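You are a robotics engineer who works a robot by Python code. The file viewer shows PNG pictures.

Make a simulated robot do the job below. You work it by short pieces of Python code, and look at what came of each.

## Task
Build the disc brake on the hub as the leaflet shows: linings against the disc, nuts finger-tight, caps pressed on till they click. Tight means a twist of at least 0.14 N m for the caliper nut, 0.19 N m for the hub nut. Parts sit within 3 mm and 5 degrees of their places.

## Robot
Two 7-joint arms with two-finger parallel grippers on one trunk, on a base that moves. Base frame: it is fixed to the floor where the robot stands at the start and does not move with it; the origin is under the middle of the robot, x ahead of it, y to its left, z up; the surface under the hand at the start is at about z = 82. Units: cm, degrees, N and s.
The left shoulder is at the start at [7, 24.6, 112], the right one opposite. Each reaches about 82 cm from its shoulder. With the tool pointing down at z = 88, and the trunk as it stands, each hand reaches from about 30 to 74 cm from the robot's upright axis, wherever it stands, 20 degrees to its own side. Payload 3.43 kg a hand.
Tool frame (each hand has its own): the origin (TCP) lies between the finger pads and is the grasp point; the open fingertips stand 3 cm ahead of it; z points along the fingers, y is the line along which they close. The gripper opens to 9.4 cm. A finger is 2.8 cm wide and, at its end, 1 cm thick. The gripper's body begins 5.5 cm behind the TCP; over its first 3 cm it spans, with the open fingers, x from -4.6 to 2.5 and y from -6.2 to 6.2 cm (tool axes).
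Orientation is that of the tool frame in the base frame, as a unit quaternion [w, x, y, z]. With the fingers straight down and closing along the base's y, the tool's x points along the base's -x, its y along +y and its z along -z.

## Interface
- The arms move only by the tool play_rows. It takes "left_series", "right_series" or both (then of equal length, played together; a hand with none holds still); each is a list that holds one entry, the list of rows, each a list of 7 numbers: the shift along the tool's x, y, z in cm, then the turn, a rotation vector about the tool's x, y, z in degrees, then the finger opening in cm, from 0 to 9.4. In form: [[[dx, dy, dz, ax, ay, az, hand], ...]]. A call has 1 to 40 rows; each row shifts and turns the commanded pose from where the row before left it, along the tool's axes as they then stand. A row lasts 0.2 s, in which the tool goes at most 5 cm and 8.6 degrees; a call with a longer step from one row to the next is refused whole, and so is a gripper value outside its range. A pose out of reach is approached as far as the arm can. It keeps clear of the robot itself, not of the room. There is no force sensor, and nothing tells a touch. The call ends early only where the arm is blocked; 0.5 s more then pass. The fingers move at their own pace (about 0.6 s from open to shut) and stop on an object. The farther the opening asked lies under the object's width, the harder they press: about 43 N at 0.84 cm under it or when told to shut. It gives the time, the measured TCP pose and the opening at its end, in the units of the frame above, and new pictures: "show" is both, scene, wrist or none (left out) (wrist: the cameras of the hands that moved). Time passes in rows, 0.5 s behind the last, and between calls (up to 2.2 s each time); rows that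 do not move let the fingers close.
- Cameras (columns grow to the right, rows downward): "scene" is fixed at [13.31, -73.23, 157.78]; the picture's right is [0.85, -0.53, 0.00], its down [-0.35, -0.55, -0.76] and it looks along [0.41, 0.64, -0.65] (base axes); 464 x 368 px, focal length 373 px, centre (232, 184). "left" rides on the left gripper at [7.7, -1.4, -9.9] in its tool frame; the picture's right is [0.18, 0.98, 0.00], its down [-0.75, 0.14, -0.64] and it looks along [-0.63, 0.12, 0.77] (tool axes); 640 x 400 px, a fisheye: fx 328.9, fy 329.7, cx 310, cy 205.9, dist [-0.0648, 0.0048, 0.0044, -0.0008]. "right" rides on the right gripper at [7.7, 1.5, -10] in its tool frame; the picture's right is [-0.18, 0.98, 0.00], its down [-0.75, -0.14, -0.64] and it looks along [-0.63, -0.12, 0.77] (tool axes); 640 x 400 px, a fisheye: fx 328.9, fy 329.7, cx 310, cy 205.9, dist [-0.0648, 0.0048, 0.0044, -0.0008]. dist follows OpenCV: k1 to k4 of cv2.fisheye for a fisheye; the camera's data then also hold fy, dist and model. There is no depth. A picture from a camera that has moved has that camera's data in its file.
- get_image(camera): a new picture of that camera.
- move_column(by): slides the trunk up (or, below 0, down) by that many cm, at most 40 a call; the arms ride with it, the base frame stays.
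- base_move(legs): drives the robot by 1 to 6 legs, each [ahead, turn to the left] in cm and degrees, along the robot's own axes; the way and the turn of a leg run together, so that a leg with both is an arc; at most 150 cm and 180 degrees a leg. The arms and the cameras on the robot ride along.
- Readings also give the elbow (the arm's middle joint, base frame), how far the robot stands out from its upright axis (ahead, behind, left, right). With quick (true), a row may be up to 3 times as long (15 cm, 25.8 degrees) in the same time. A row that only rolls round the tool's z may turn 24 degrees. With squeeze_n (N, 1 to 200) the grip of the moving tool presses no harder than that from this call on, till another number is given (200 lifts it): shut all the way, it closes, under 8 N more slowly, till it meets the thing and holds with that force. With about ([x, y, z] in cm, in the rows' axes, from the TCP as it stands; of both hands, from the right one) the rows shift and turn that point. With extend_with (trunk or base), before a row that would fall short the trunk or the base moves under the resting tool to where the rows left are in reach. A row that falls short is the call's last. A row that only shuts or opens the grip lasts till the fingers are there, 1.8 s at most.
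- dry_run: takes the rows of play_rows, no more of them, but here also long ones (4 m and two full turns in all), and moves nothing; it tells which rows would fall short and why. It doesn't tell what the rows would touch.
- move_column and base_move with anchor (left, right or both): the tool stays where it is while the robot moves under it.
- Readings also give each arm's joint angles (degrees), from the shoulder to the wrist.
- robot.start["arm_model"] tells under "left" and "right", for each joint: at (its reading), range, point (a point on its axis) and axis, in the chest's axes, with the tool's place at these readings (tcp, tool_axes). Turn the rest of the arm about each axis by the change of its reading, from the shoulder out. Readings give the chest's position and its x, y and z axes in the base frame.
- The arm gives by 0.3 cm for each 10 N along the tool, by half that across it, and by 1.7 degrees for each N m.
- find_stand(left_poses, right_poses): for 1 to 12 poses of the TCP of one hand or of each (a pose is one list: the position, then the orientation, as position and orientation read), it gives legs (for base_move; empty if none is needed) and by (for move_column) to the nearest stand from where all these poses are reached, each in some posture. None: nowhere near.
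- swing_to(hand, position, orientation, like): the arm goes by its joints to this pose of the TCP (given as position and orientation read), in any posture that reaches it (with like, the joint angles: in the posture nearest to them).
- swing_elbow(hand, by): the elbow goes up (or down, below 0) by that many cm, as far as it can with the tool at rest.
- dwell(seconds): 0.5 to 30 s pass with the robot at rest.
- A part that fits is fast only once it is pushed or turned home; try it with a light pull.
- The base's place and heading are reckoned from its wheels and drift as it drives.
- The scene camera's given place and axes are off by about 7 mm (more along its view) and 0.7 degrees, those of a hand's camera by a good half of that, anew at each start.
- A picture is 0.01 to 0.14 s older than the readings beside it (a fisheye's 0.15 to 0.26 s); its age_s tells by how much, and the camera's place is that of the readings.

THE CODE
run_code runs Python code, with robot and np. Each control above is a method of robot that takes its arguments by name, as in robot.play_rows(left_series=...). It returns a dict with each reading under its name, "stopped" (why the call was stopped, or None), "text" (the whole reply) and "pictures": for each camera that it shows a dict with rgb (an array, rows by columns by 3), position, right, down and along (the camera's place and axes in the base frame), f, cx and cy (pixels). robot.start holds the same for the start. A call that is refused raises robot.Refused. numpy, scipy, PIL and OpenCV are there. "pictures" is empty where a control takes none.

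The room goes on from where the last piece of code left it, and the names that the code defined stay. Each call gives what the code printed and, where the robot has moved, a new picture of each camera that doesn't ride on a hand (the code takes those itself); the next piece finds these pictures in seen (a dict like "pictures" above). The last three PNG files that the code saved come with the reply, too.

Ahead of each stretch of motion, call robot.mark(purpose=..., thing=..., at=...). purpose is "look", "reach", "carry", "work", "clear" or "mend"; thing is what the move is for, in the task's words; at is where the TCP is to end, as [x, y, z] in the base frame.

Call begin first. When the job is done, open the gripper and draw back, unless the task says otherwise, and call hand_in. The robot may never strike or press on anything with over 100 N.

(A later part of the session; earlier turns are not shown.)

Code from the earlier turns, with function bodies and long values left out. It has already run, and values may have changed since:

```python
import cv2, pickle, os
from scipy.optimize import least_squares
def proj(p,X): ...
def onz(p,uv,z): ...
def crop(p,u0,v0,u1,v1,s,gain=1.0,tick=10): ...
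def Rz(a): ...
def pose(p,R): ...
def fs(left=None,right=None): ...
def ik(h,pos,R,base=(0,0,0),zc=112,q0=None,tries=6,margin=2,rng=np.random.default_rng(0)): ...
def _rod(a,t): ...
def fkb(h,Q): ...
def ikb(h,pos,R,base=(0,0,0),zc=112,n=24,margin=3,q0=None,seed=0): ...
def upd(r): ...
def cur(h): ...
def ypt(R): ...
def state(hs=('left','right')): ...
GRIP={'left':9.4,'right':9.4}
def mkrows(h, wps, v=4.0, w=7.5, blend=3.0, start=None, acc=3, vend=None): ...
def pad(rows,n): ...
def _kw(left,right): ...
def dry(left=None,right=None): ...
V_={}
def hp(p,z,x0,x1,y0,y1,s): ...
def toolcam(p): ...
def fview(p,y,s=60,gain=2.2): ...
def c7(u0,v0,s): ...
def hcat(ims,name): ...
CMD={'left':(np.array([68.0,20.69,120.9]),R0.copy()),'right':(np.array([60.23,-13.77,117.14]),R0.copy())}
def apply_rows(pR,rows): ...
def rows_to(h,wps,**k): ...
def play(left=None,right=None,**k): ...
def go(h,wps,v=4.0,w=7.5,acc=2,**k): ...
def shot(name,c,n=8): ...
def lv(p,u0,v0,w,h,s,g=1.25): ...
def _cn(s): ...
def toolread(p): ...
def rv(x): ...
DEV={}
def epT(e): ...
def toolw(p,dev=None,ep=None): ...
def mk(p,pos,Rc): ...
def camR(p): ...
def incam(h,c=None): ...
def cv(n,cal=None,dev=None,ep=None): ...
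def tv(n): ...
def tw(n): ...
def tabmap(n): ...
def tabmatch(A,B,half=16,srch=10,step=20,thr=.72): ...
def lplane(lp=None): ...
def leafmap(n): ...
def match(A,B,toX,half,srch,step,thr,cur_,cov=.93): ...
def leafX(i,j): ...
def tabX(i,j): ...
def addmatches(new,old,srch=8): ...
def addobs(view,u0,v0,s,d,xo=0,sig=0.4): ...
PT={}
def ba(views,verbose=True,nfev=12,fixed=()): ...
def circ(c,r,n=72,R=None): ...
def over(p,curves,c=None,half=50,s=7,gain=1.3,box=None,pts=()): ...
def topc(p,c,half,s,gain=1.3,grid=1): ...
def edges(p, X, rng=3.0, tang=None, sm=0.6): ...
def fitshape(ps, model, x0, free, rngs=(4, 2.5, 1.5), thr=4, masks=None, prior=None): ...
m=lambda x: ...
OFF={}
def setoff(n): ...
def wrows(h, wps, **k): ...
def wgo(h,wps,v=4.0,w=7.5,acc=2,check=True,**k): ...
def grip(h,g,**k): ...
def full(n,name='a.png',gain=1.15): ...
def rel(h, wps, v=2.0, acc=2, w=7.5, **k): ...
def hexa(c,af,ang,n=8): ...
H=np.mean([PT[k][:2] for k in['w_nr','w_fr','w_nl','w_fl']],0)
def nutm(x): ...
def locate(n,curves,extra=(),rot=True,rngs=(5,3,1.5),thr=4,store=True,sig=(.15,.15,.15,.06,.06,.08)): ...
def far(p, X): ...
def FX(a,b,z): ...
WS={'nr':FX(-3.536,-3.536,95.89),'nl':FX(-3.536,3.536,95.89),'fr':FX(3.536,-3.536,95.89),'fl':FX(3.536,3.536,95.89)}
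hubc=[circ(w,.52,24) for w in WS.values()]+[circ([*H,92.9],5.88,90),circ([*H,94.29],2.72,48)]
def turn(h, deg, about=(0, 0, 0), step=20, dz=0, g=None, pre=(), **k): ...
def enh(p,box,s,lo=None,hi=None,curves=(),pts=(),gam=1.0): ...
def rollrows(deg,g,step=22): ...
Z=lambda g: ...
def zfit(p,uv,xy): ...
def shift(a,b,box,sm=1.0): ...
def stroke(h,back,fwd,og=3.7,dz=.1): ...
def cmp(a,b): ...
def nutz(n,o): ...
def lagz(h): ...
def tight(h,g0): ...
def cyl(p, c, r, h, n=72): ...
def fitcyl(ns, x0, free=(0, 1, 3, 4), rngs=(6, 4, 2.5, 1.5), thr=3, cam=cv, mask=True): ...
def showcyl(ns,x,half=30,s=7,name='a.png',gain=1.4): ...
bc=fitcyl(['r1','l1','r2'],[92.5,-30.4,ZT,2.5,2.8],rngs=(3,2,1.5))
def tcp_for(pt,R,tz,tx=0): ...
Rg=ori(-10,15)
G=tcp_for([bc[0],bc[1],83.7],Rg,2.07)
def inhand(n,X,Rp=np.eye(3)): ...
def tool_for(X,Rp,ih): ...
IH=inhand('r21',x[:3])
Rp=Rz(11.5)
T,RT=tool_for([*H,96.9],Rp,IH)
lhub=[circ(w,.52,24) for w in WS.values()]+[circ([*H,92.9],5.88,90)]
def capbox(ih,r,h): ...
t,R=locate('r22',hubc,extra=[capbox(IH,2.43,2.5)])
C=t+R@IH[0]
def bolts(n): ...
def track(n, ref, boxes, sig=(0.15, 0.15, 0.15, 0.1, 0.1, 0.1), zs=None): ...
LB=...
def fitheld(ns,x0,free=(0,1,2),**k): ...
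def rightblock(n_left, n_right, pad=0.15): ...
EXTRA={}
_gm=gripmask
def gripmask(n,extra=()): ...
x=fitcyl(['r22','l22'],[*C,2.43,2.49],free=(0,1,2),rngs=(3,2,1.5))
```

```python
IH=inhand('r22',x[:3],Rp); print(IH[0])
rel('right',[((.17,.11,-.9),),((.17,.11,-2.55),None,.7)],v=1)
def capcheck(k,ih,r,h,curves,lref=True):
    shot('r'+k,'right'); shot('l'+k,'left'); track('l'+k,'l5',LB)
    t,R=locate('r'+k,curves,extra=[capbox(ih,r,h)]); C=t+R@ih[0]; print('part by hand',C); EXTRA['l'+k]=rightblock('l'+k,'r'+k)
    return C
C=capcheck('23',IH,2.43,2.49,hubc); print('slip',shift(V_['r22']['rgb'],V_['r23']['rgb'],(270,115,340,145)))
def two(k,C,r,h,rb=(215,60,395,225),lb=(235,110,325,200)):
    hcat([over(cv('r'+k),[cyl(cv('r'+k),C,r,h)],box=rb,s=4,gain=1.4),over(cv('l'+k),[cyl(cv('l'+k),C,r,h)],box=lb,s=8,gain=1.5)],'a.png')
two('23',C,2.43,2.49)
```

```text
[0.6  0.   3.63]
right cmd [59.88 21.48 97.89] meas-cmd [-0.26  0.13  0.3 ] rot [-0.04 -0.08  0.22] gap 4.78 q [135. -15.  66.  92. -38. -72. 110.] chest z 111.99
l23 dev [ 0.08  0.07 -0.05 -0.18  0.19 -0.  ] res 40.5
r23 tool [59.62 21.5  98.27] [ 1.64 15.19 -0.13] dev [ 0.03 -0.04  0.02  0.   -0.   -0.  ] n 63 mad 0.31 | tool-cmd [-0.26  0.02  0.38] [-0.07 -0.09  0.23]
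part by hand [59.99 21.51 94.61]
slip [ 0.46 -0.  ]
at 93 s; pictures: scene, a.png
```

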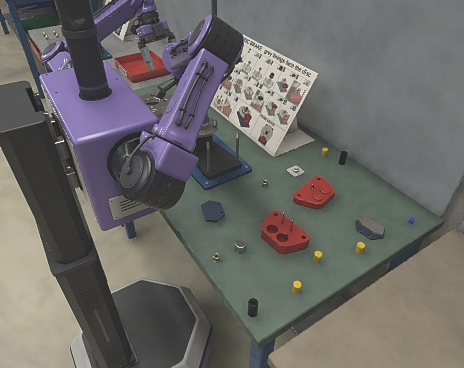

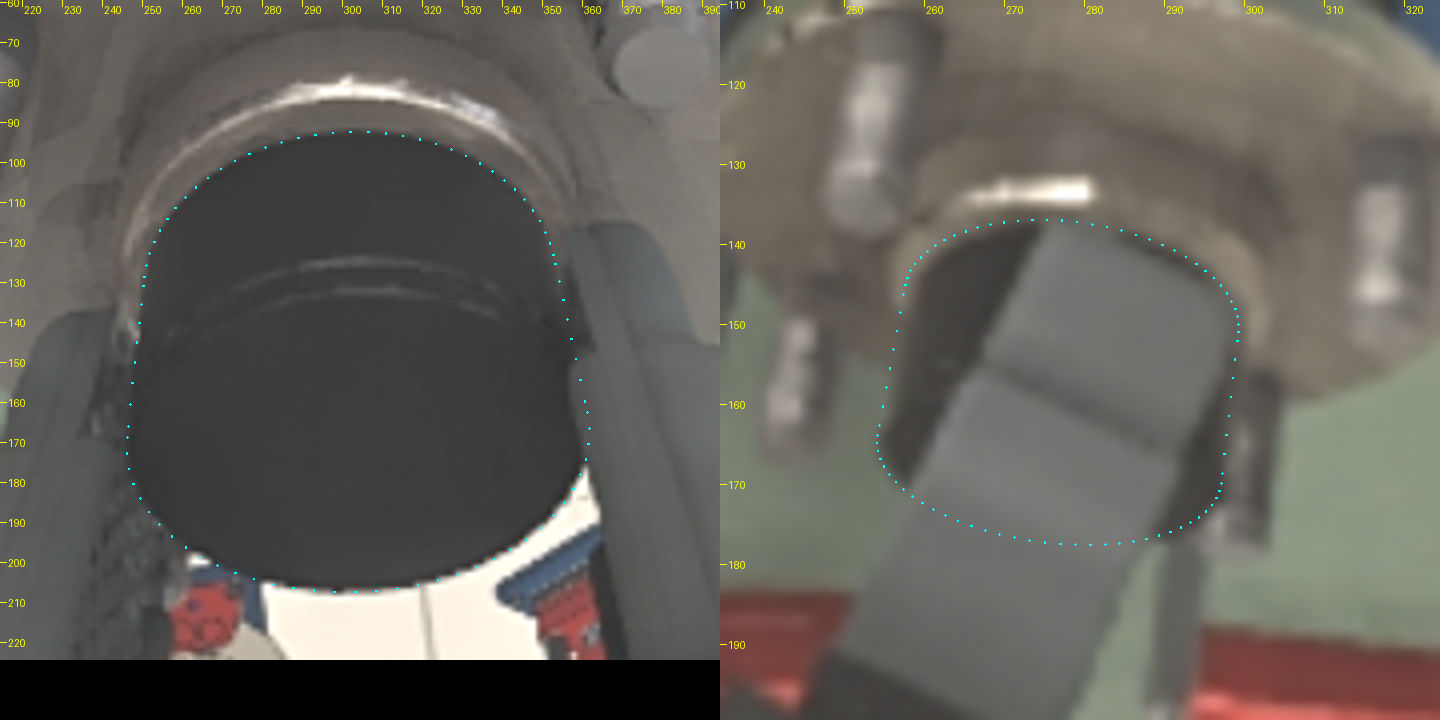

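```python
robot.mark(purpose='work',thing='black cap',at=[59.65,21.5,97.95])
rel('right',[((.05,0,-1.0),)],v=.3)
C=capcheck('24',IH,2.43,2.49,hubc); print('slip',shift(V_['r22']['rgb'],V_['r24']['rgb'],(270,115,340,145)))
two('24',C,2.43,2.49)
```

```text
right cmd [59.93 21.48 96.89] meas-cmd [-0.37  0.    1.27] rot [ 0.08 -0.3   0.24] gap 4.78 q [135. -15.  66.  92. -38. -71. 110.] chest z 111.92
l24 dev [ 0.06  0.09 -0.04 -0.04  0.12 -0.02] res 50.9
r24 tool [59.62 21.47 97.99] [ 1.65 15.37  0.05] dev [ 0.01 -0.01 -0.14  0.   -0.    0.  ] n 65 mad 0.41 | tool-cmd [-0.31 -0.01  1.1 ] [ 0.11 -0.27  0.28]
part by hand [60.   21.48 94.33]
slip [1.3  0.24]
at 94 s; pictures: scene, a.png
```

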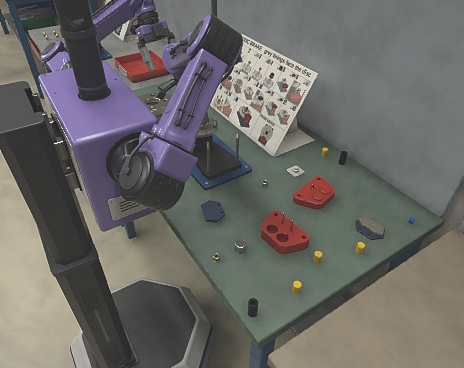

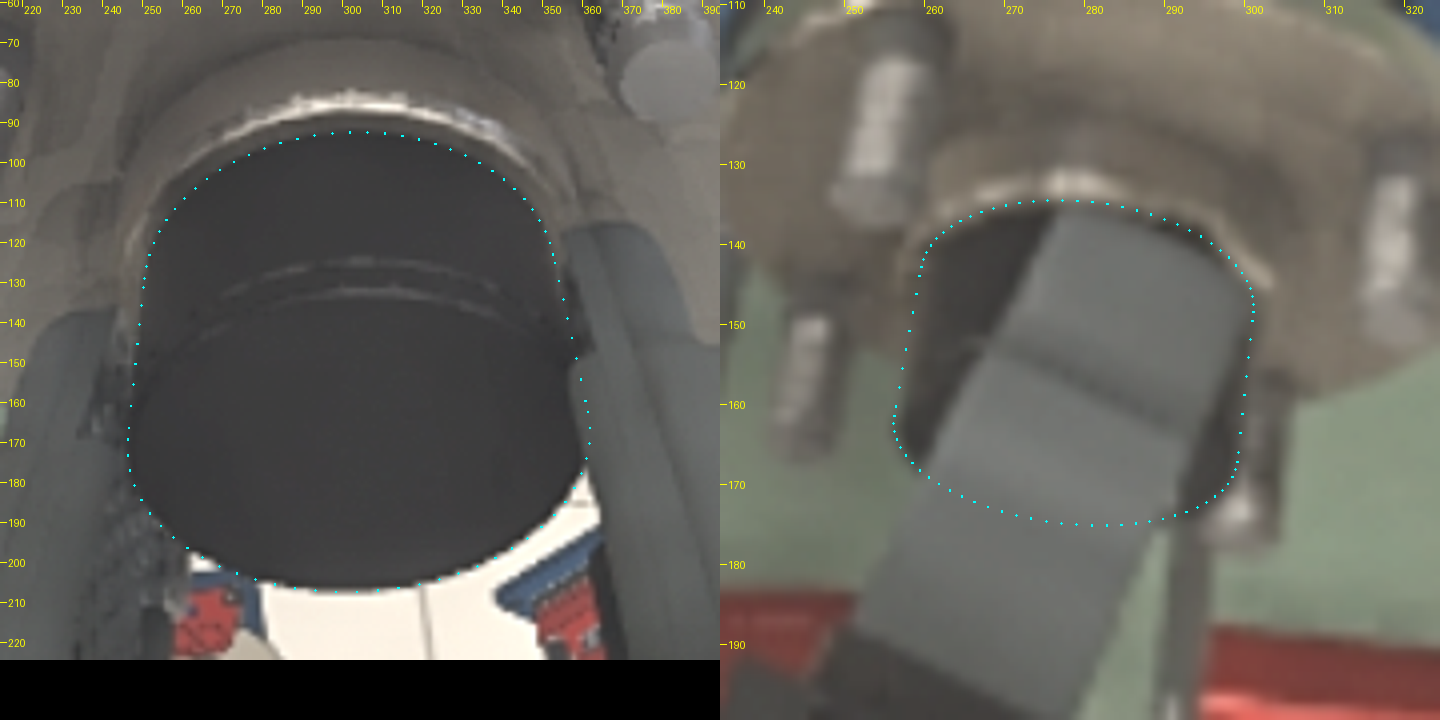

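```python
def upz(h,dz,g=None):
    R=CMD[h][1]; return [[*[float(a) for a in R.T@np.array([0,0,dz])],0,0,0,GRIP[h] if g is None else g]]
def pulltest(h,unload,lift=.9,sq=3):
    return play(**{h:upz(h,unload/2)+upz(h,unload/2)+Z(GRIP[h])+upz(h,lift/3)*3},squeeze_n=sq)
pulltest('right',.9)
C=capcheck('25',IH,2.43,2.49,hubc)
two('25',[*H,94.3],2.43,2.49)
```

```text
right cmd [59.93 21.48 98.69] meas-cmd [-0.07 -0.01  0.17] rot [-0.03 -0.08  0.11] gap 4.88 q [135. -14.  67.  92. -38. -72. 110.] chest z 111.96
l25 dev [ 0.1   0.05  0.1  -0.05  0.05 -0.1 ] res 28.2
r25 tool [59.84 21.51 98.67] [ 1.54 15.19 -0.05] dev [-0.03  0.08 -0.17  0.02  0.   -0.01] n 65 mad 0.39 | tool-cmd [-0.08  0.03 -0.02] [ 0.01 -0.09  0.15]
part by hand [60.22 21.52 95.01]
at 96 s; pictures: scene, a.png
```

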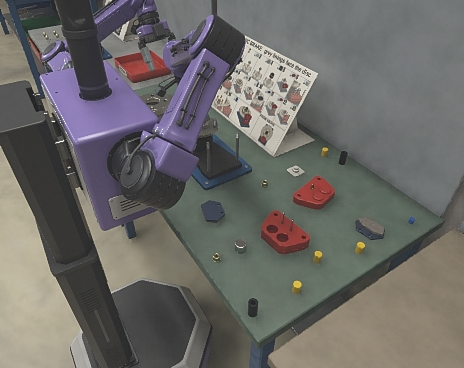

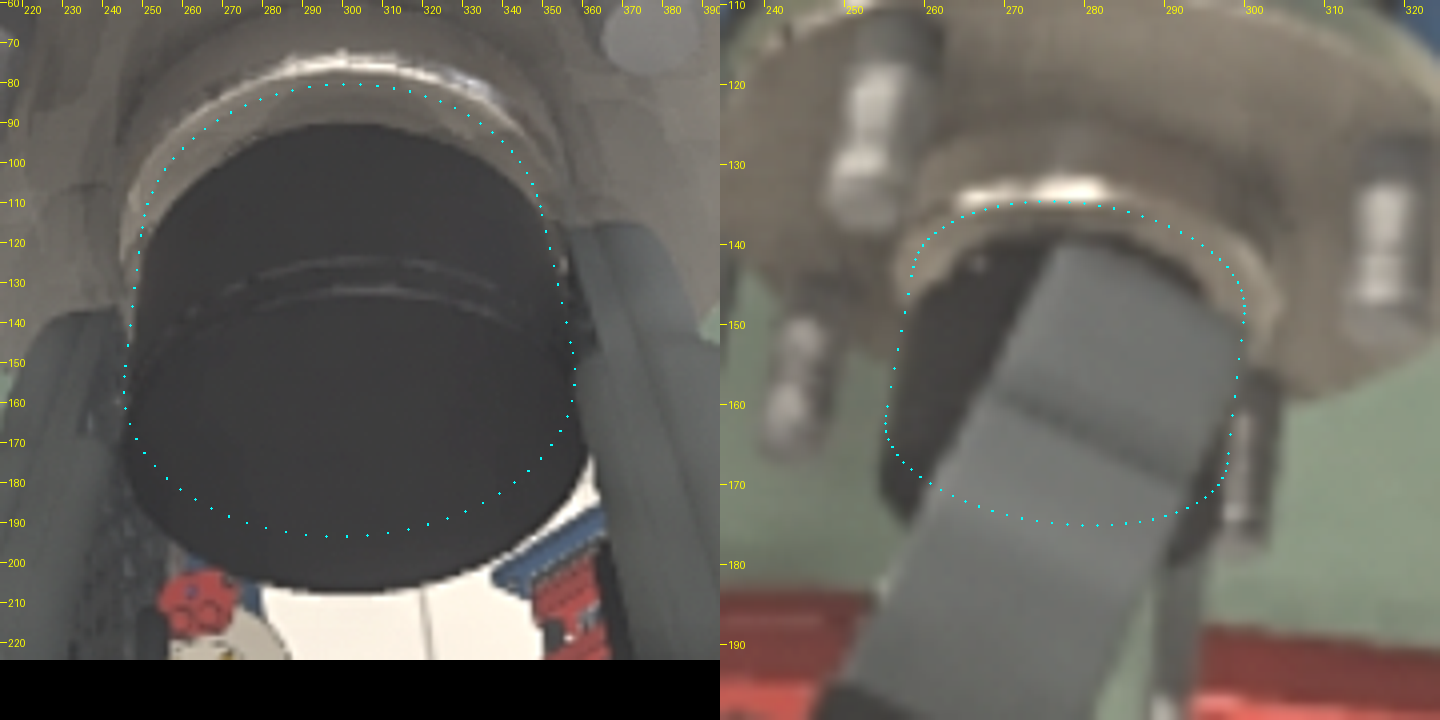

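```python
robot.mark(purpose='mend',thing='black cap',at=[59.7,21.5,100.2])
play(right=Z(0)+upz('right',.5)+upz('right',.7)+upz('right',.4),squeeze_n=200)
C=capcheck('26',IH,2.43,2.49,hubc)
def cylT(p,x):  # tilted cylinder: x = base centre(3), r, h, rx, ry (deg)
    R=rv([x[5],x[6],0]); q={'position':R.T@(p['position']-x[:3])}
    return cyl(q,[0,0,0],x[3],x[4])@R.T+x[:3]
def fitcylT(ns,x0,free,rngs=(3,2,1.5),thr=3,more=None):
    x=np.array(x0,float); free=list(free); ps=[cv(n) for n in ns]; ms=[gripmask(n) for n in ns]
    for rng in rngs:
        E=[]
        for p,m in zip(ps,ms):
            X=cylT(p,x); e,nn,s=edges(p,X,rng); uv=np.clip(proj(p,X).round().astype(int),0,[639,399]); E.append((e,nn,(s>thr)&m[uv[:,1],uv[:,0]]))
        def f(y):
            xx=x.copy(); xx[free]=y
            return np.concatenate([((proj(p,cylT(p,xx))-e)*nn).sum(1)[m] for p,(e,nn,m) in zip(ps,E)]+[xx[5:7]/6])
        s=least_squares(f,x[free],loss='cauchy',f_scale=.5); x[free]=s.x
    print('cylT',x,'n',len(s.fun),'mad',round(np.median(np.abs(s.fun))*1.48,2)); return x
x22=fitcylT(['r22','l22'],[59.89,21.37,96.82,2.43,2.49,0,0],(0,1,2,6))
x=fitcylT(['r26','l26'],[*C,2.43,2.49,0,0],(0,1,2,6))
hcat([over(cv('r26'),[cylT(cv('r26'),x)],box=(215,60,395,225),s=4,gain=1.4),over(cv('l26'),[cylT(cv('l26'),x)],box=(235,110,325,200),s=8,gain=1.5)],'a.png')
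```

```text
right cmd [ 59.93  21.48 100.29] meas-cmd [-0.08 -0.08  0.06] rot [-0.14 -0.19  0.09] gap 4.76 q [137. -14.  68.  92. -36. -74. 110.] chest z 111.95
l26 dev [ 0.16  0.01  0.07 -0.12  0.13 -0.06] res 6.8
r26 tool [ 59.82  21.43 100.22] [ 1.52 15.25 -0.07] dev [ 0.04  0.07 -0.12  0.01  0.01 -0.03] n 61 mad 0.53 | tool-cmd [-0.11 -0.05 -0.06] [-0.01 -0.15  0.12]
part by hand [60.2  21.44 96.57]
cylT [59.91 21.35 96.81  2.43  2.49  0.   -0.49] n 63 mad 0.32
cylT [60.03 21.45 96.73  2.43  2.49  0.    0.21] n 76 mad 0.32
at 97 s; pictures: scene, a.png
```

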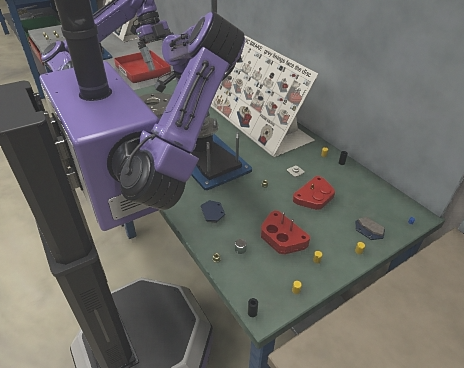

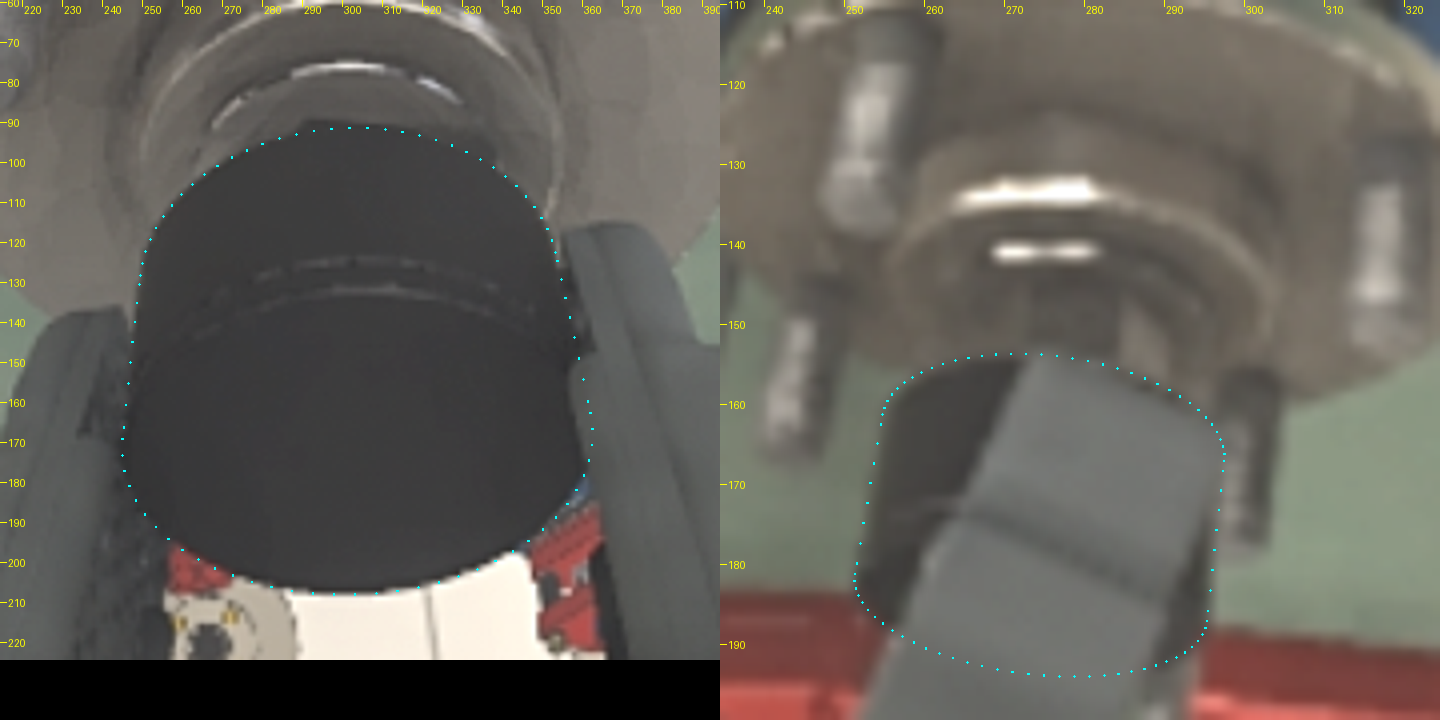

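```python
IH=inhand('r26',x[:3],Rp)
robot.mark(purpose='work',thing='black cap',at=[59.8,21.5,97.8])
rel('right',[((.13,.02,-1.2),),((.13,.02,-2.55),None,.6)],v=1)
C=capcheck('27',IH,2.43,2.49,hubc)
rel('right',[((.05,0,-.7),)],v=.25)
C=capcheck('28',IH,2.43,2.49,hubc)
rel('right',[((.06,0,-.8),)],v=.25)
C=capcheck('29',IH,2.43,2.49,hubc)
hcat([crop(V_['r'+k],270,70,340,145,5,gain=1.4) for k in('24','27','28','29')],'a.png')
for k in('24','27','28','29'): print(k,V_['r'+k]['rgb'][78:96,298:308].mean((1,2)).round(0))
```

```text
right cmd [60.06 21.5  97.74] meas-cmd [-0.2  -0.06  0.42] rot [-0.14 -0.3   0.09] gap 4.76 q [136. -15.  66.  92. -38. -71. 110.] chest z 112.01
l27 dev [ 0.09  0.06  0.05 -0.13  0.11 -0.1 ] res 70.0
r27 tool [59.8  21.46 98.07] [ 1.53 15.35 -0.14] dev [-0.05  0.06 -0.07  0.01  0.   -0.01] n 64 mad 0.53 | tool-cmd [-0.25 -0.04  0.33] [-0.07 -0.26  0.11]
part by hand [60.01 21.47 94.57]
right cmd [60.11 21.5  97.04] meas-cmd [-0.34 -0.04  0.98] rot [-0.04 -0.42  0.22] gap 4.76 q [136. -16.  66.  92. -38. -71. 110.] chest z 112.08
l28 dev [ 0.11  0.05  0.05 -0.16  0.08 -0.  ] res 46.4
r28 tool [59.74 21.47 97.89] [ 1.61 15.44 -0.07] dev [-0.02  0.04 -0.12 -0.   -0.    0.01] n 69 mad 0.36 | tool-cmd [-0.37 -0.02  0.85] [ 0.   -0.34  0.21]
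part by hand [59.95 21.49 94.4 ]
right cmd [60.17 21.5  96.24] meas-cmd [-0.4  -0.03  1.77] rot [-0.04 -0.42  0.22] gap 4.76 q [134. -16.  66.  91. -39. -71. 110.] chest z 112.06
l29 dev [ 0.12  0.05  0.03 -0.04  0.15 -0.11] res 30.3
r29 tool [59.74 21.48 97.88] [ 1.62 15.47 -0.05] dev [-0.02  0.04 -0.12  0.01  0.    0.01] n 66 mad 0.33 | tool-cmd [-0.43 -0.02  1.65] [ 0.01 -0.37  0.23]
part by hand [59.95 21.49 94.39]
24 [ 70.  71.  72.  74.  79. 108. 129. 137. 158. 108.  69.  53.  55.  56.  48.  43.  40.  41.]
27 [115. 142. 157. 191. 150.  96.  68.  71.  70.  69.  69.  69.  69.  67.  47.  42.  43.  43.]
28 [ 72.  72.  74.  86. 116. 135. 154. 164. 120.  66.  53.  54.  54.  52.  42.  40.  40.  41.]
29 [ 72.  72.  73.  84. 113. 130. 148. 158. 114.  66.  54.  55.  54.  52.  43.  41.  41.  41.]
at 101 s; pictures: scene, a.png
```

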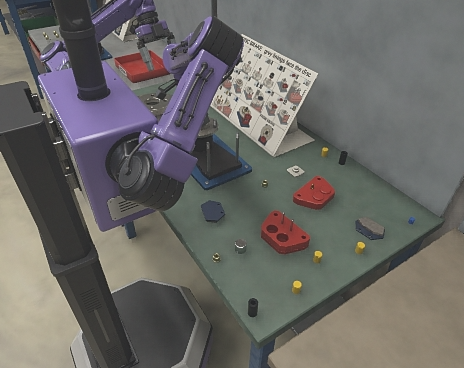

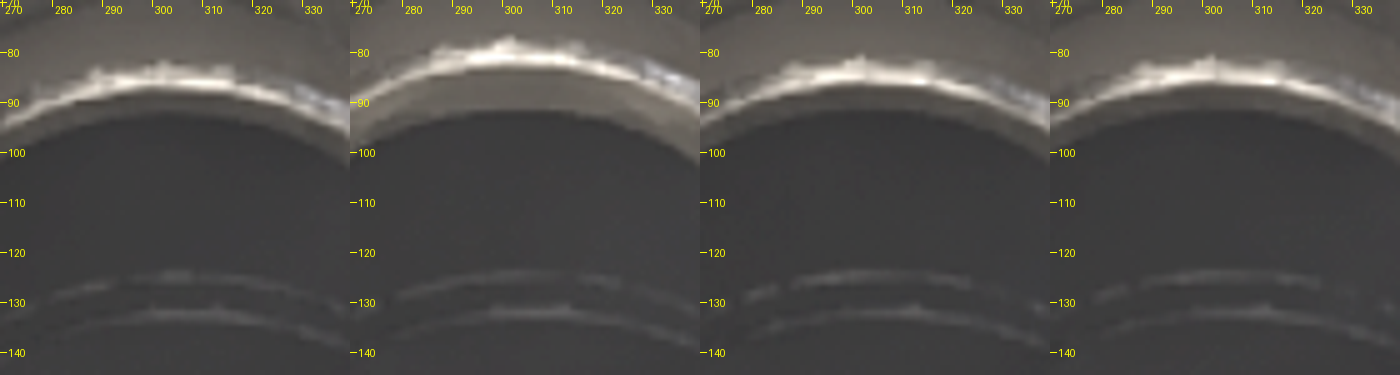

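```python
rel('right',[((-.2,0,1.35),)],v=.7,squeeze_n=1)
shot('r30','right',4); print(V_['r30']['rgb'][74:96,298:308].mean((1,2)).round(0))
play(right=upz('right',.25)*4)
C=capcheck('31',IH,2.43,2.49,hubc)
two('31',[*H,94.3],2.43,2.49)
```

```text
right cmd [59.97 21.5  97.59] meas-cmd [-0.16 -0.07  0.08] rot [-0.03  0.04  0.11] gap 4.86 q [135. -15.  66.  92. -39. -71. 110.] chest z 111.92
[ 66.  66.  67.  68.  69.  70.  72.  73.  74.  74.  74.  78.  96. 137. 152. 168. 181. 129.  72.  55.  57.  57.]
right cmd [59.97 21.5  98.59] meas-cmd [-0.27 -0.03  0.21] rot [-0.03 -0.08  0.11] gap 4.86 q [136. -15.  66.  92. -37. -72. 110.] chest z 111.96
l31 dev [ 0.04  0.13 -0.01 -0.1   0.   -0.01] res 7.3
r31 tool [59.71 21.54 98.61] [ 1.55 15.12  0.  ] dev [ 0.01  0.13 -0.1   0.   -0.    0.02] n 49 mad 0.48 | tool-cmd [-0.26  0.04  0.03] [ 0.06 -0.02  0.16]
part by hand [59.91 21.56 95.12]
at 103 s; pictures: scene, a.png
```

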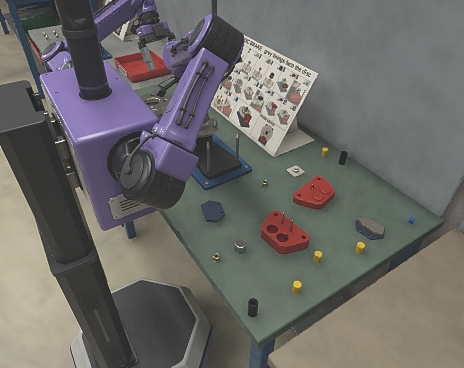

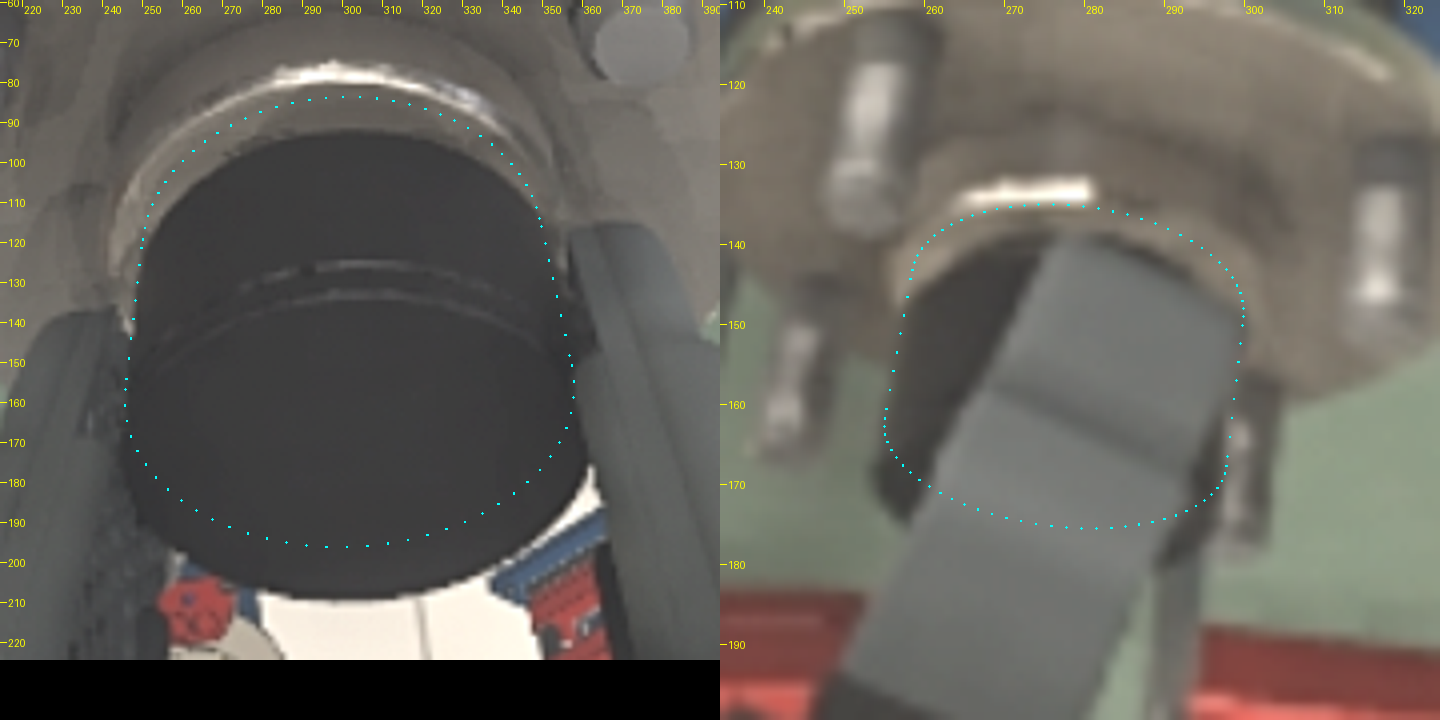

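```python
locate('r30',hubc,extra=[capbox(IH,2.43,2.49)])
hcat([enh(cv('r'+k),(235,65,375,220),3,20,120) for k in('29','30','31')],'a.png')
for k in('22','24','25','26','29','30','31'):
    g=V_['r'+k]['rgb'].astype(float).mean(2)
    col=g[:,298:308].mean(1); d=np.diff(col)
    def pk(a,lo,hi):
        i=lo+a[lo:hi].argmax(); return round(i+.5*(a[i-1]-a[i+1])/(a[i-1]-2*a[i]+a[i+1]),2)
    print(k,'spigot',pk(col,50,94),'rim',pk(-d,int(pk(col,50,94))+4 if k not in('22','26') else 86,104)+.5,'rings',pk(col,118,129 if k!='30' else 132),pk(col,129 if k!='30' else 133,142),'far',pk(np.abs(d),200,220)+.5)
hcat([enh(cv('l'+k),(245,118,315,185),7,30,150,[circ([*H,94.29],2.72),circ([*H,94.29],2.43),circ([*H,96.78],2.43)]) for k in('24','29','31')],'b.png')
```

```text
r30 tool [59.76 21.49 97.51] [ 1.52 15.02 -0.06] dev [-0.01  0.01 -0.2   0.01 -0.01  0.02] n 56 mad 0.56 | tool-cmd [-0.21 -0.01 -0.07] [-0.    0.08  0.12]
22 spigot 59.72 rim 89.92 rings 124.96 132.19 far 208.14
24 spigot 85.8 rim 91.8 rings 124.93 132.29 far 208.02
25 spigot 75.73 rim 90.4 rings 124.41 132.08 far 208.22
26 spigot 58.68 rim 90.18 rings 124.22 132.07 far 208.23
29 spigot 84.68 rim 91.51 rings 124.42 132.09 far 208.22
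30 spigot 89.69 rim 96.56 rings 130.95 138.96 far 215.27
31 spigot 78.72 rim 91.76 rings 125.39 133.48 far 209.64
at 103 s; pictures: a.png, b.png
```

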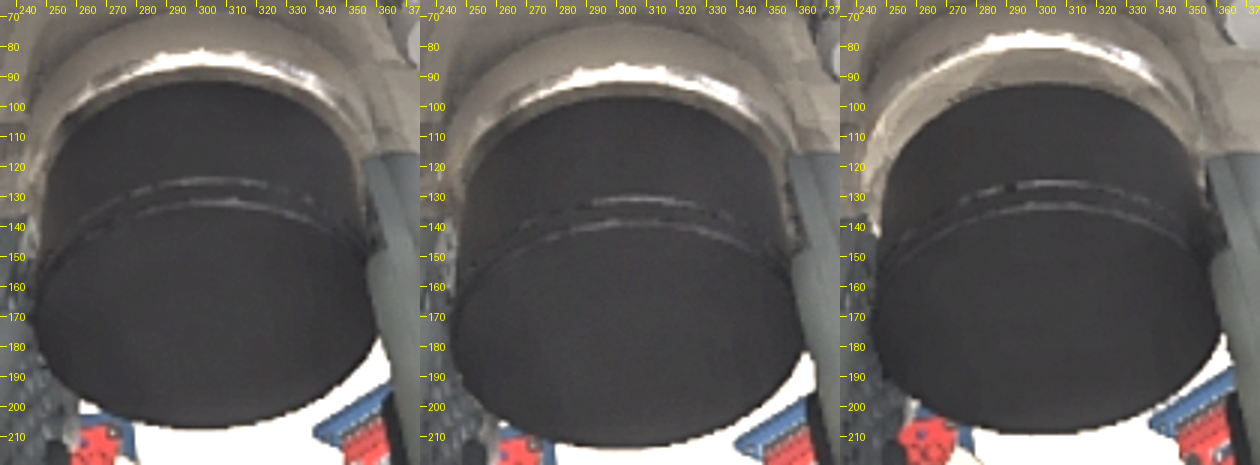

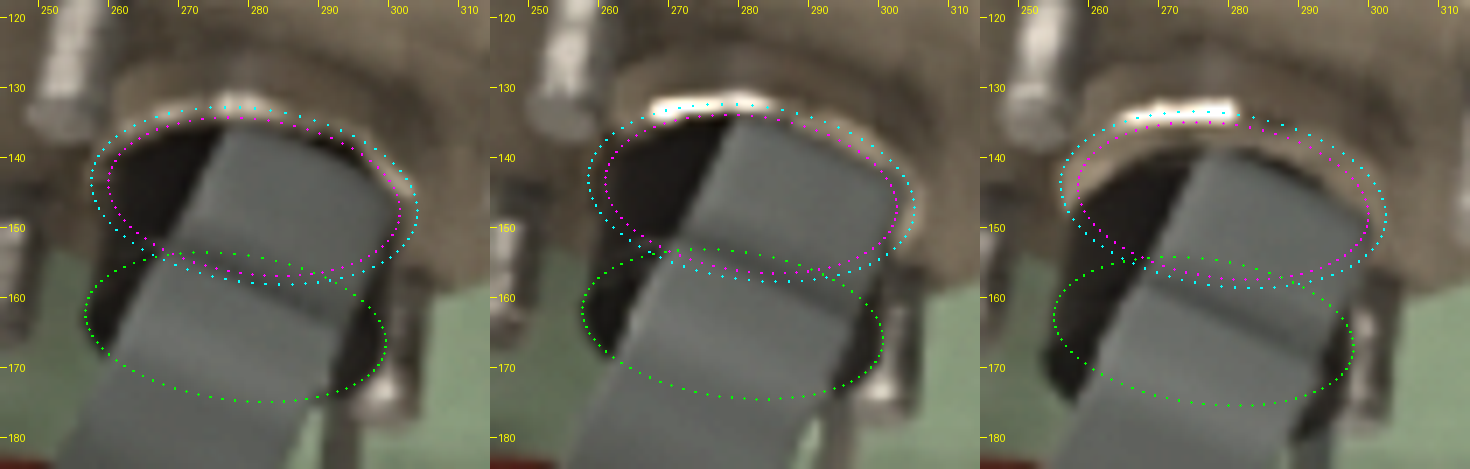

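```python
robot.mark(purpose='mend',thing='black cap',at=[59.8,21.5,97.85])
play(right=Z(0)+upz('right',.5)+upz('right',.7)+upz('right',.4),squeeze_n=200)
C=capcheck('32',IH,2.43,2.49,hubc)
x=fitcylT(['r32','l32'],[*C,2.43,2.49,0,0],(0,1,2,6))
def edgesv(k):
    g=V_['r'+k]['rgb'].astype(float).mean(2); col=g[:,298:308].mean(1); d=np.diff(col)
    def pk(a,lo,hi):
        i=lo+a[lo:hi].argmax(); return round(i+.5*(a[i-1]-a[i+1])/(a[i-1]-2*a[i]+a[i+1]),2)
    s=pk(col,50,96); se=pk(-d,int(s),int(s)+4)+.5
    print(k,'spigot edge',se,'rim',pk(-d,int(se)+3,106)+.5,'far',pk(np.abs(d),190,222)+.5)
for k in('24','29','30','31','32'): edgesv(k)
```

```text
right cmd [ 59.97  21.5  100.19] meas-cmd [-0.16  0.13  0.21] rot [-0.03 -0.08  0.11] gap 4.77 q [137. -14.  68.  91. -35. -74. 109.] chest z 111.96
l32 dev [ 0.11  0.11 -0.01 -0.07  0.09  0.  ] res 14.2
r32 tool [ 59.83  21.55 100.1 ] [ 1.54 15.08 -0.01] dev [ 0.02  0.01 -0.25 -0.   -0.01 -0.01] n 60 mad 0.59 | tool-cmd [-0.14  0.05 -0.09] [0.04 0.02 0.15]
part by hand [60.02 21.57 96.61]
cylT [60.02 21.56 96.69  2.43  2.49  0.   -0.62] n 68 mad 0.31
24 spigot edge 86.85 rim 91.8 far 208.02
29 spigot edge 86.1 rim 91.51 far 208.22
30 spigot edge 91.14 rim 96.56 far 215.27
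31 spigot edge 80.33 rim 91.76 far 209.64
32 spigot edge 61.75 rim 78.93 far 209.64
at 104 s; pictures: scene
```

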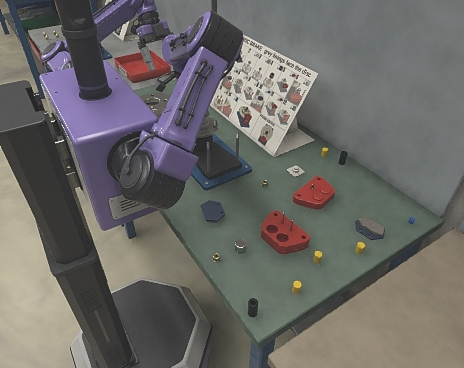

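```python
IH=inhand('r32',x[:3],Rp)
robot.mark(purpose='work',thing='black cap',at=[59.8,21.5,97.8])
rel('right',[((.2,-.06,-1.2),),((.22,-.06,-2.5),None,.7),((.3,-.06,-3.65),None,.3)],v=1)
C=capcheck('33',IH,2.43,2.49,hubc); edgesv('33')
play(right=upz('right',.5)+upz('right',.5)+Z(0)+Z(5.5))
C=capcheck('34',IH,2.43,2.49,hubc); edgesv('34')
x=fitcylT(['r34','l34'],[*H,94.3,2.43,2.49,0,0],(0,1,2))
hcat([over(cv('r34'),[cyl(cv('r34'),[*H,94.3],2.43,2.49),circ([*H,94.29],2.72)],box=(225,60,385,225),s=5,gain=1.4),over(cv('l34'),[cyl(cv('l34'),[*H,94.3],2.43,2.49)],box=(240,115,320,190),s=8,gain=1.5)],'a.png')
```

```text
right cmd [60.27 21.44 96.54] meas-cmd [-0.46  0.02  1.28] rot [ 0.47 -0.99 -0.06] gap 4.78 q [135. -16.  65.  92. -39. -70. 110.] chest z 111.98
l33 dev [ 0.22  0.1  -0.09 -0.06  0.23 -0.13] res 37.2
r33 tool [59.86 21.44 97.95] [ 1.28 16.09  0.34] dev [ 0.07  0.    0.16  0.01  0.   -0.01] n 56 mad 0.53 | tool-cmd [-0.41 -0.    1.42] [ 0.4  -0.98 -0.01]
part by hand [60.11 21.47 94.55]
33 spigot edge 80.65 rim 92.87 far 209.42
right cmd [60.27 21.44 97.54] meas-cmd [-0.2   0.11  0.28] rot [ 0.2  -0.19  0.14] gap 5.5 q [134. -15.  66.  92. -39. -71. 110.] chest z 111.87
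l34 dev [ 0.1   0.15 -0.02 -0.11  0.11 -0.02] res 4.8
r34 tool [60.15 21.5  97.54] [ 1.45 15.16  0.18] dev [ 0.13 -0.04 -0.26 -0.01  0.    0.01] n 70 mad 0.38 | tool-cmd [-0.12  0.06  0.01] [ 0.24 -0.06  0.11]
part by hand [60.35 21.53 94.14]
34 spigot edge 83.09 rim 88.48 far 209.59
cylT [59.97 21.49 94.38  2.43  2.49  0.    0.  ] n 78 mad 0.38
at 108 s; pictures: scene, a.png
```

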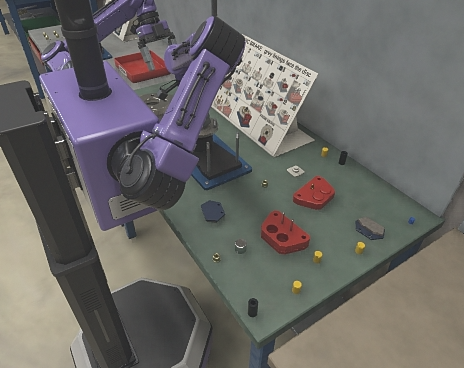

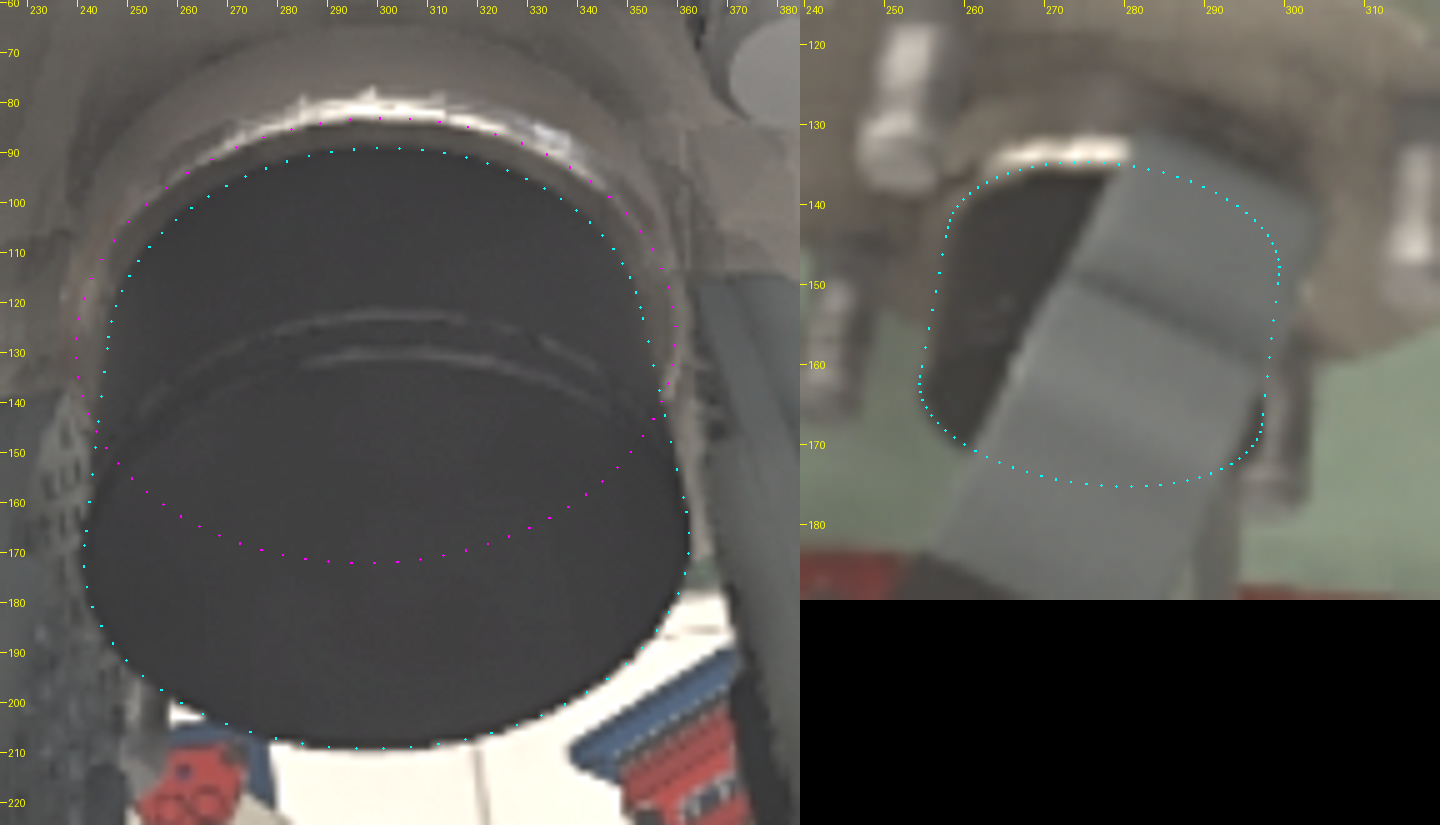

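```python
for n in ['r9','r14','r19','r22']:
    if n not in DEV: locate(n,hubc)
    m=gripmask(n,[capbox(IH,2.43,2.49)] if n=='r22' else ())
    def mk_(a,b,X):
        uv=proj(cv(n),X).round().astype(int); return m[np.clip(uv[:,1],0,399),np.clip(uv[:,0],0,639)]
    print(n,fitshape([cv(n)],lambda x:[circ(x[:3],x[3],120)],[*H,94.58,1.93],[0,1],rngs=(3,2,1.5),masks=mk_))
play(right=rows_to('right',[(CMD['right'][0]+[-.3,0,.55],None,5.5)],v=.6,acc=1)+Z(0)+upz('right',-.4,0)*3+Z(0))
C=capcheck('35',IH,2.43,2.49,hubc); edgesv('35')
play(right=upz('right',.5)+upz('right',.5)+Z(0)+Z(5.5))
C=capcheck('36',IH,2.43,2.49,hubc); edgesv('36')
```

```text
r9 (array([59.96, 21.43, 94.58,  1.93]), 35, 0.34)
r14 (array([60.05, 21.5 , 94.58,  1.93]), 38, 0.29)
r19 tool [ 60.04  21.53 101.78] [50.05  0.35 -0.08] dev [-0.05 -0.06 -0.17 -0.01 -0.    0.01] n 129 mad 0.45 | tool-cmd [-0.19  0.06  0.01] [ 0.22 -0.29  0.05]
r19 (array([59.94, 21.34, 94.58,  1.93]), 55, 0.5)
r22 (array([59.93, 21.48, 94.58,  1.93]), 40, 0.21)
right cmd [59.97 21.44 96.89] meas-cmd [-0.14  0.08  1.56] rot [ 0.2  -0.07  0.14] gap 4.77 q [135. -15.  66.  92. -38. -71. 110.] chest z 112.07
l35 dev [ 0.15  0.03  0.02 -0.04  0.06 -0.11] res 46.1
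r35 tool [59.82 21.47 98.15] [ 1.49 15.23  0.17] dev [-0.01  0.   -0.15 -0.01 -0.01  0.01] n 67 mad 0.4 | tool-cmd [-0.15  0.03  1.26] [ 0.22 -0.12  0.15]
part by hand [60.02 21.5  94.74]
35 spigot edge 81.34 rim 86.49 far 202.34
right cmd [59.97 21.44 97.89] meas-cmd [-0.12  0.04  0.16] rot [ 0.2  -0.3   0.14] gap 5.49 q [135. -15.  66.  92. -38. -70. 110.] chest z 111.93
l36 dev [ 0.04  0.04 -0.04 -0.12  0.08  0.02] res 10.6
r36 tool [59.84 21.51 97.75] [ 1.51 15.35  0.13] dev [-0.04  0.01 -0.27  0.01 -0.    0.03] n 75 mad 0.36 | tool-cmd [-0.12  0.07 -0.13] [ 0.19 -0.24  0.16]
part by hand [60.05 21.53 94.35]
36 spigot edge 86.41 rim 91.57 far 209.57
at 112 s; pictures: scene
```

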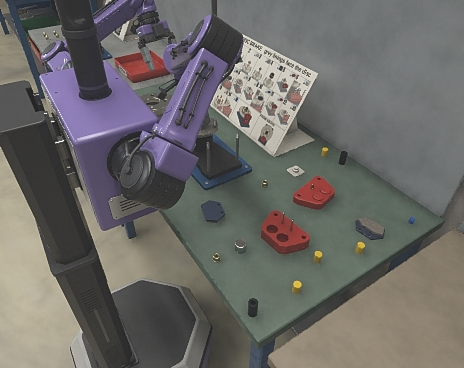

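```python
grip('right',0,squeeze_n=1)
shot('r37','right',4); edgesv('37')
for i in range(3):
    play(right=upz('right',.15)*2)
    shot(f'r38{i}','right',4); edgesv(f'38{i}')
hcat([enh(cv('r'+k),(235,65,375,220),3,20,120) for k in('37','380','381','382')],'a.png')
```

```text
right cmd [59.97 21.44 97.89] meas-cmd [-0.13  0.02  0.16] rot [ 0.09 -0.19  0.12] gap 4.86 q [135. -15.  66.  92. -38. -70. 110.] chest z 111.93
37 spigot edge 85.44 rim 90.49 far 208.22
right cmd [59.97 21.44 98.19] meas-cmd [-0.12  0.02 -0.12] rot [ 0.09 -0.07  0.12] gap 4.86 q [136. -15.  66.  92. -38. -70. 110.] chest z 112.06
380 spigot edge 85.43 rim 90.49 far 208.22
right cmd [59.97 21.44 98.49] meas-cmd [-0.1  -0.13  0.09] rot [ 0.09 -0.07  0.12] gap 4.84 q [135. -15.  67.  92. -38. -72. 111.] chest z 112.05
381 spigot edge 76.59 rim 89.28 far 206.58
right cmd [59.97 21.44 98.79] meas-cmd [-0.03  0.    0.02] rot [-0.03 -0.08  0.11] gap 4.84 q [135. -14.  67.  92. -38. -72. 110.] chest z 112.05
382 spigot edge 75.72 rim 89.3 far 206.58
at 115 s; pictures: scene, a.png
```

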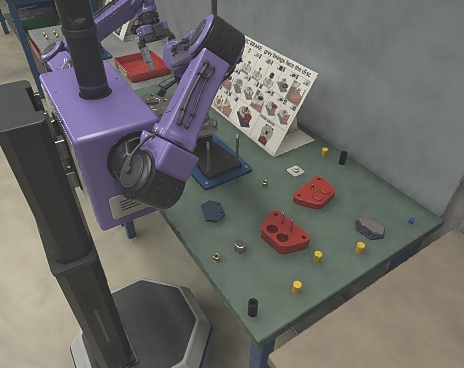

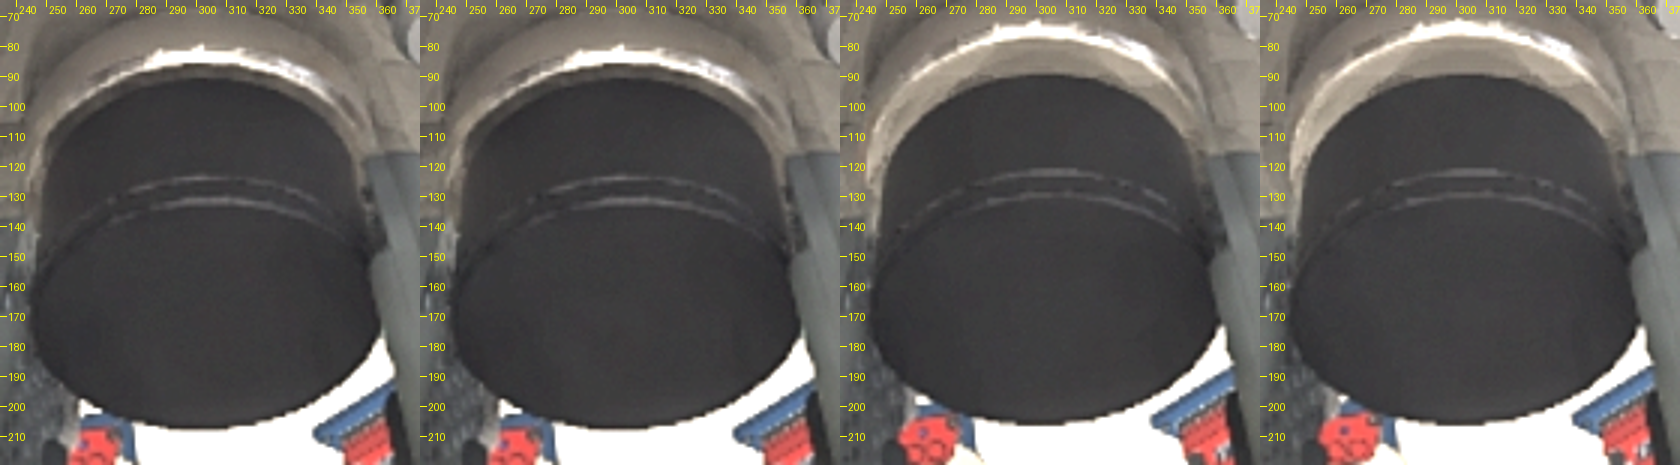

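```python
robot.mark(purpose='mend',thing='black cap',at=[59.75,21.5,97.9])
play(right=Z(0)+upz('right',.5)+upz('right',.6)+upz('right',.4),squeeze_n=200)
C=capcheck('39',IH,2.43,2.49,hubc)
x=fitcylT(['r39','l39'],[*C,2.43,2.49,0,0],(0,1,2,6)); IH=inhand('r39',x[:3],Rp); print(IH[0])
x1=fitcylT(['r39'],[*x[:3],2.43,2.49,0,0],(0,1))
```

```text
right cmd [ 59.97  21.44 100.29] meas-cmd [-0.19  0.11  0.09] rot [-0.03 -0.08  0.11] gap 4.78 q [136. -14.  68.  91. -36. -74. 110.] chest z 112.05
l39 dev [ 0.03  0.03 -0.07 -0.07  0.11 -0.07] res 38.3
r39 tool [ 59.81  21.49 100.06] [ 1.51 15.19 -0.1 ] dev [ 0.06  0.02 -0.31 -0.01 -0.01  0.  ] n 74 mad 0.51 | tool-cmd [-0.15  0.05 -0.23] [-0.04 -0.1   0.1 ]
part by hand [60.02 21.49 96.65]
cylT [59.99 21.45 96.5   2.43  2.49  0.    1.18] n 59 mad 0.32
[ 0.76 -0.04  3.48]
cylT [59.94 21.5  96.5   2.43  2.49  0.    0.  ] n 45 mad 0.34
at 116 s; pictures: scene
```

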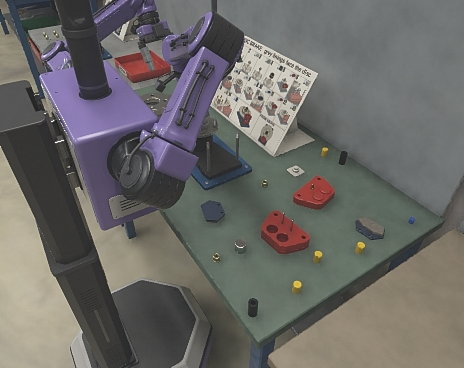

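```python
robot.mark(purpose='work',thing='black cap',at=[59.7,21.5,97.9])
rel('right',[((.03,0,-1.2),),((.03,0,-2.35),None,.6)],v=1)
C=capcheck('40',IH,2.43,2.49,hubc); edgesv('40')
rel('right',[((0,0,-1.25),)],v=.25)
C=capcheck('41',IH,2.43,2.49,hubc); edgesv('41')
play(right=upz('right',.55)+upz('right',.55)+Z(0)+Z(5.6))
C=capcheck('42',IH,2.43,2.49,hubc); edgesv('42')
hcat([enh(cv('r'+k),(235,65,375,220),3,20,120) for k in('40','41','42','36')],'a.png')
```

```text
right cmd [60.   21.44 97.94] meas-cmd [-0.17  0.04  0.2 ] rot [-0.12 -0.3  -0.02] gap 4.78 q [136. -15.  66.  92. -38. -71. 110.] chest z 112.06
l40 dev [ 0.04  0.03 -0.07 -0.12  0.11 -0.06] res 8.9
r40 tool [59.81 21.5  98.16] [ 1.49 15.28 -0.14] dev [-0.01  0.08  0.02  0.01 -0.   -0.01] n 71 mad 0.36 | tool-cmd [-0.19  0.06  0.22] [-0.07 -0.19  0.08]
part by hand [59.99 21.46 94.6 ]
40 spigot edge 81.61 rim 89.29 far 206.58
right cmd [60.   21.44 96.69] meas-cmd [-0.15 -0.07  1.34] rot [-0.01 -0.42 -0.  ] gap 4.78 q [135. -15.  66.  92. -39. -71. 110.] chest z 112.05
l41 dev [ 0.12 -0.    0.02 -0.07  0.09 -0.2 ] res 38.3
r41 tool [59.83 21.48 97.92] [ 1.43 15.4  -0.01] dev [-0.02  0.1  -0.1   0.01 -0.01 -0.  ] n 69 mad 0.36 | tool-cmd [-0.17  0.04  1.24] [ 0.05 -0.3   0.04]
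part by hand [60.02 21.44 94.37]
41 spigot edge 84.16 rim 89.27 far 206.58
right cmd [60.   21.44 97.79] meas-cmd [-0.09  0.17  0.12] rot [-0.02 -0.19  0.11] gap 5.57 q [135. -15.  66.  92. -38. -71. 110.] chest z 112.0
l42 dev [ 0.05  0.03 -0.07 -0.04  0.04 -0.05] res 40.7
r42 tool [59.84 21.51 97.82] [ 1.51 15.35 -0.05] dev [-0.05 -0.04 -0.12  0.01 -0.    0.02] n 73 mad 0.4 | tool-cmd [-0.16  0.07  0.04] [ 0.01 -0.25  0.11]
part by hand [60.02 21.47 94.27]
42 spigot edge 85.42 rim 90.49 far 208.25
at 120 s; pictures: scene, a.png
```

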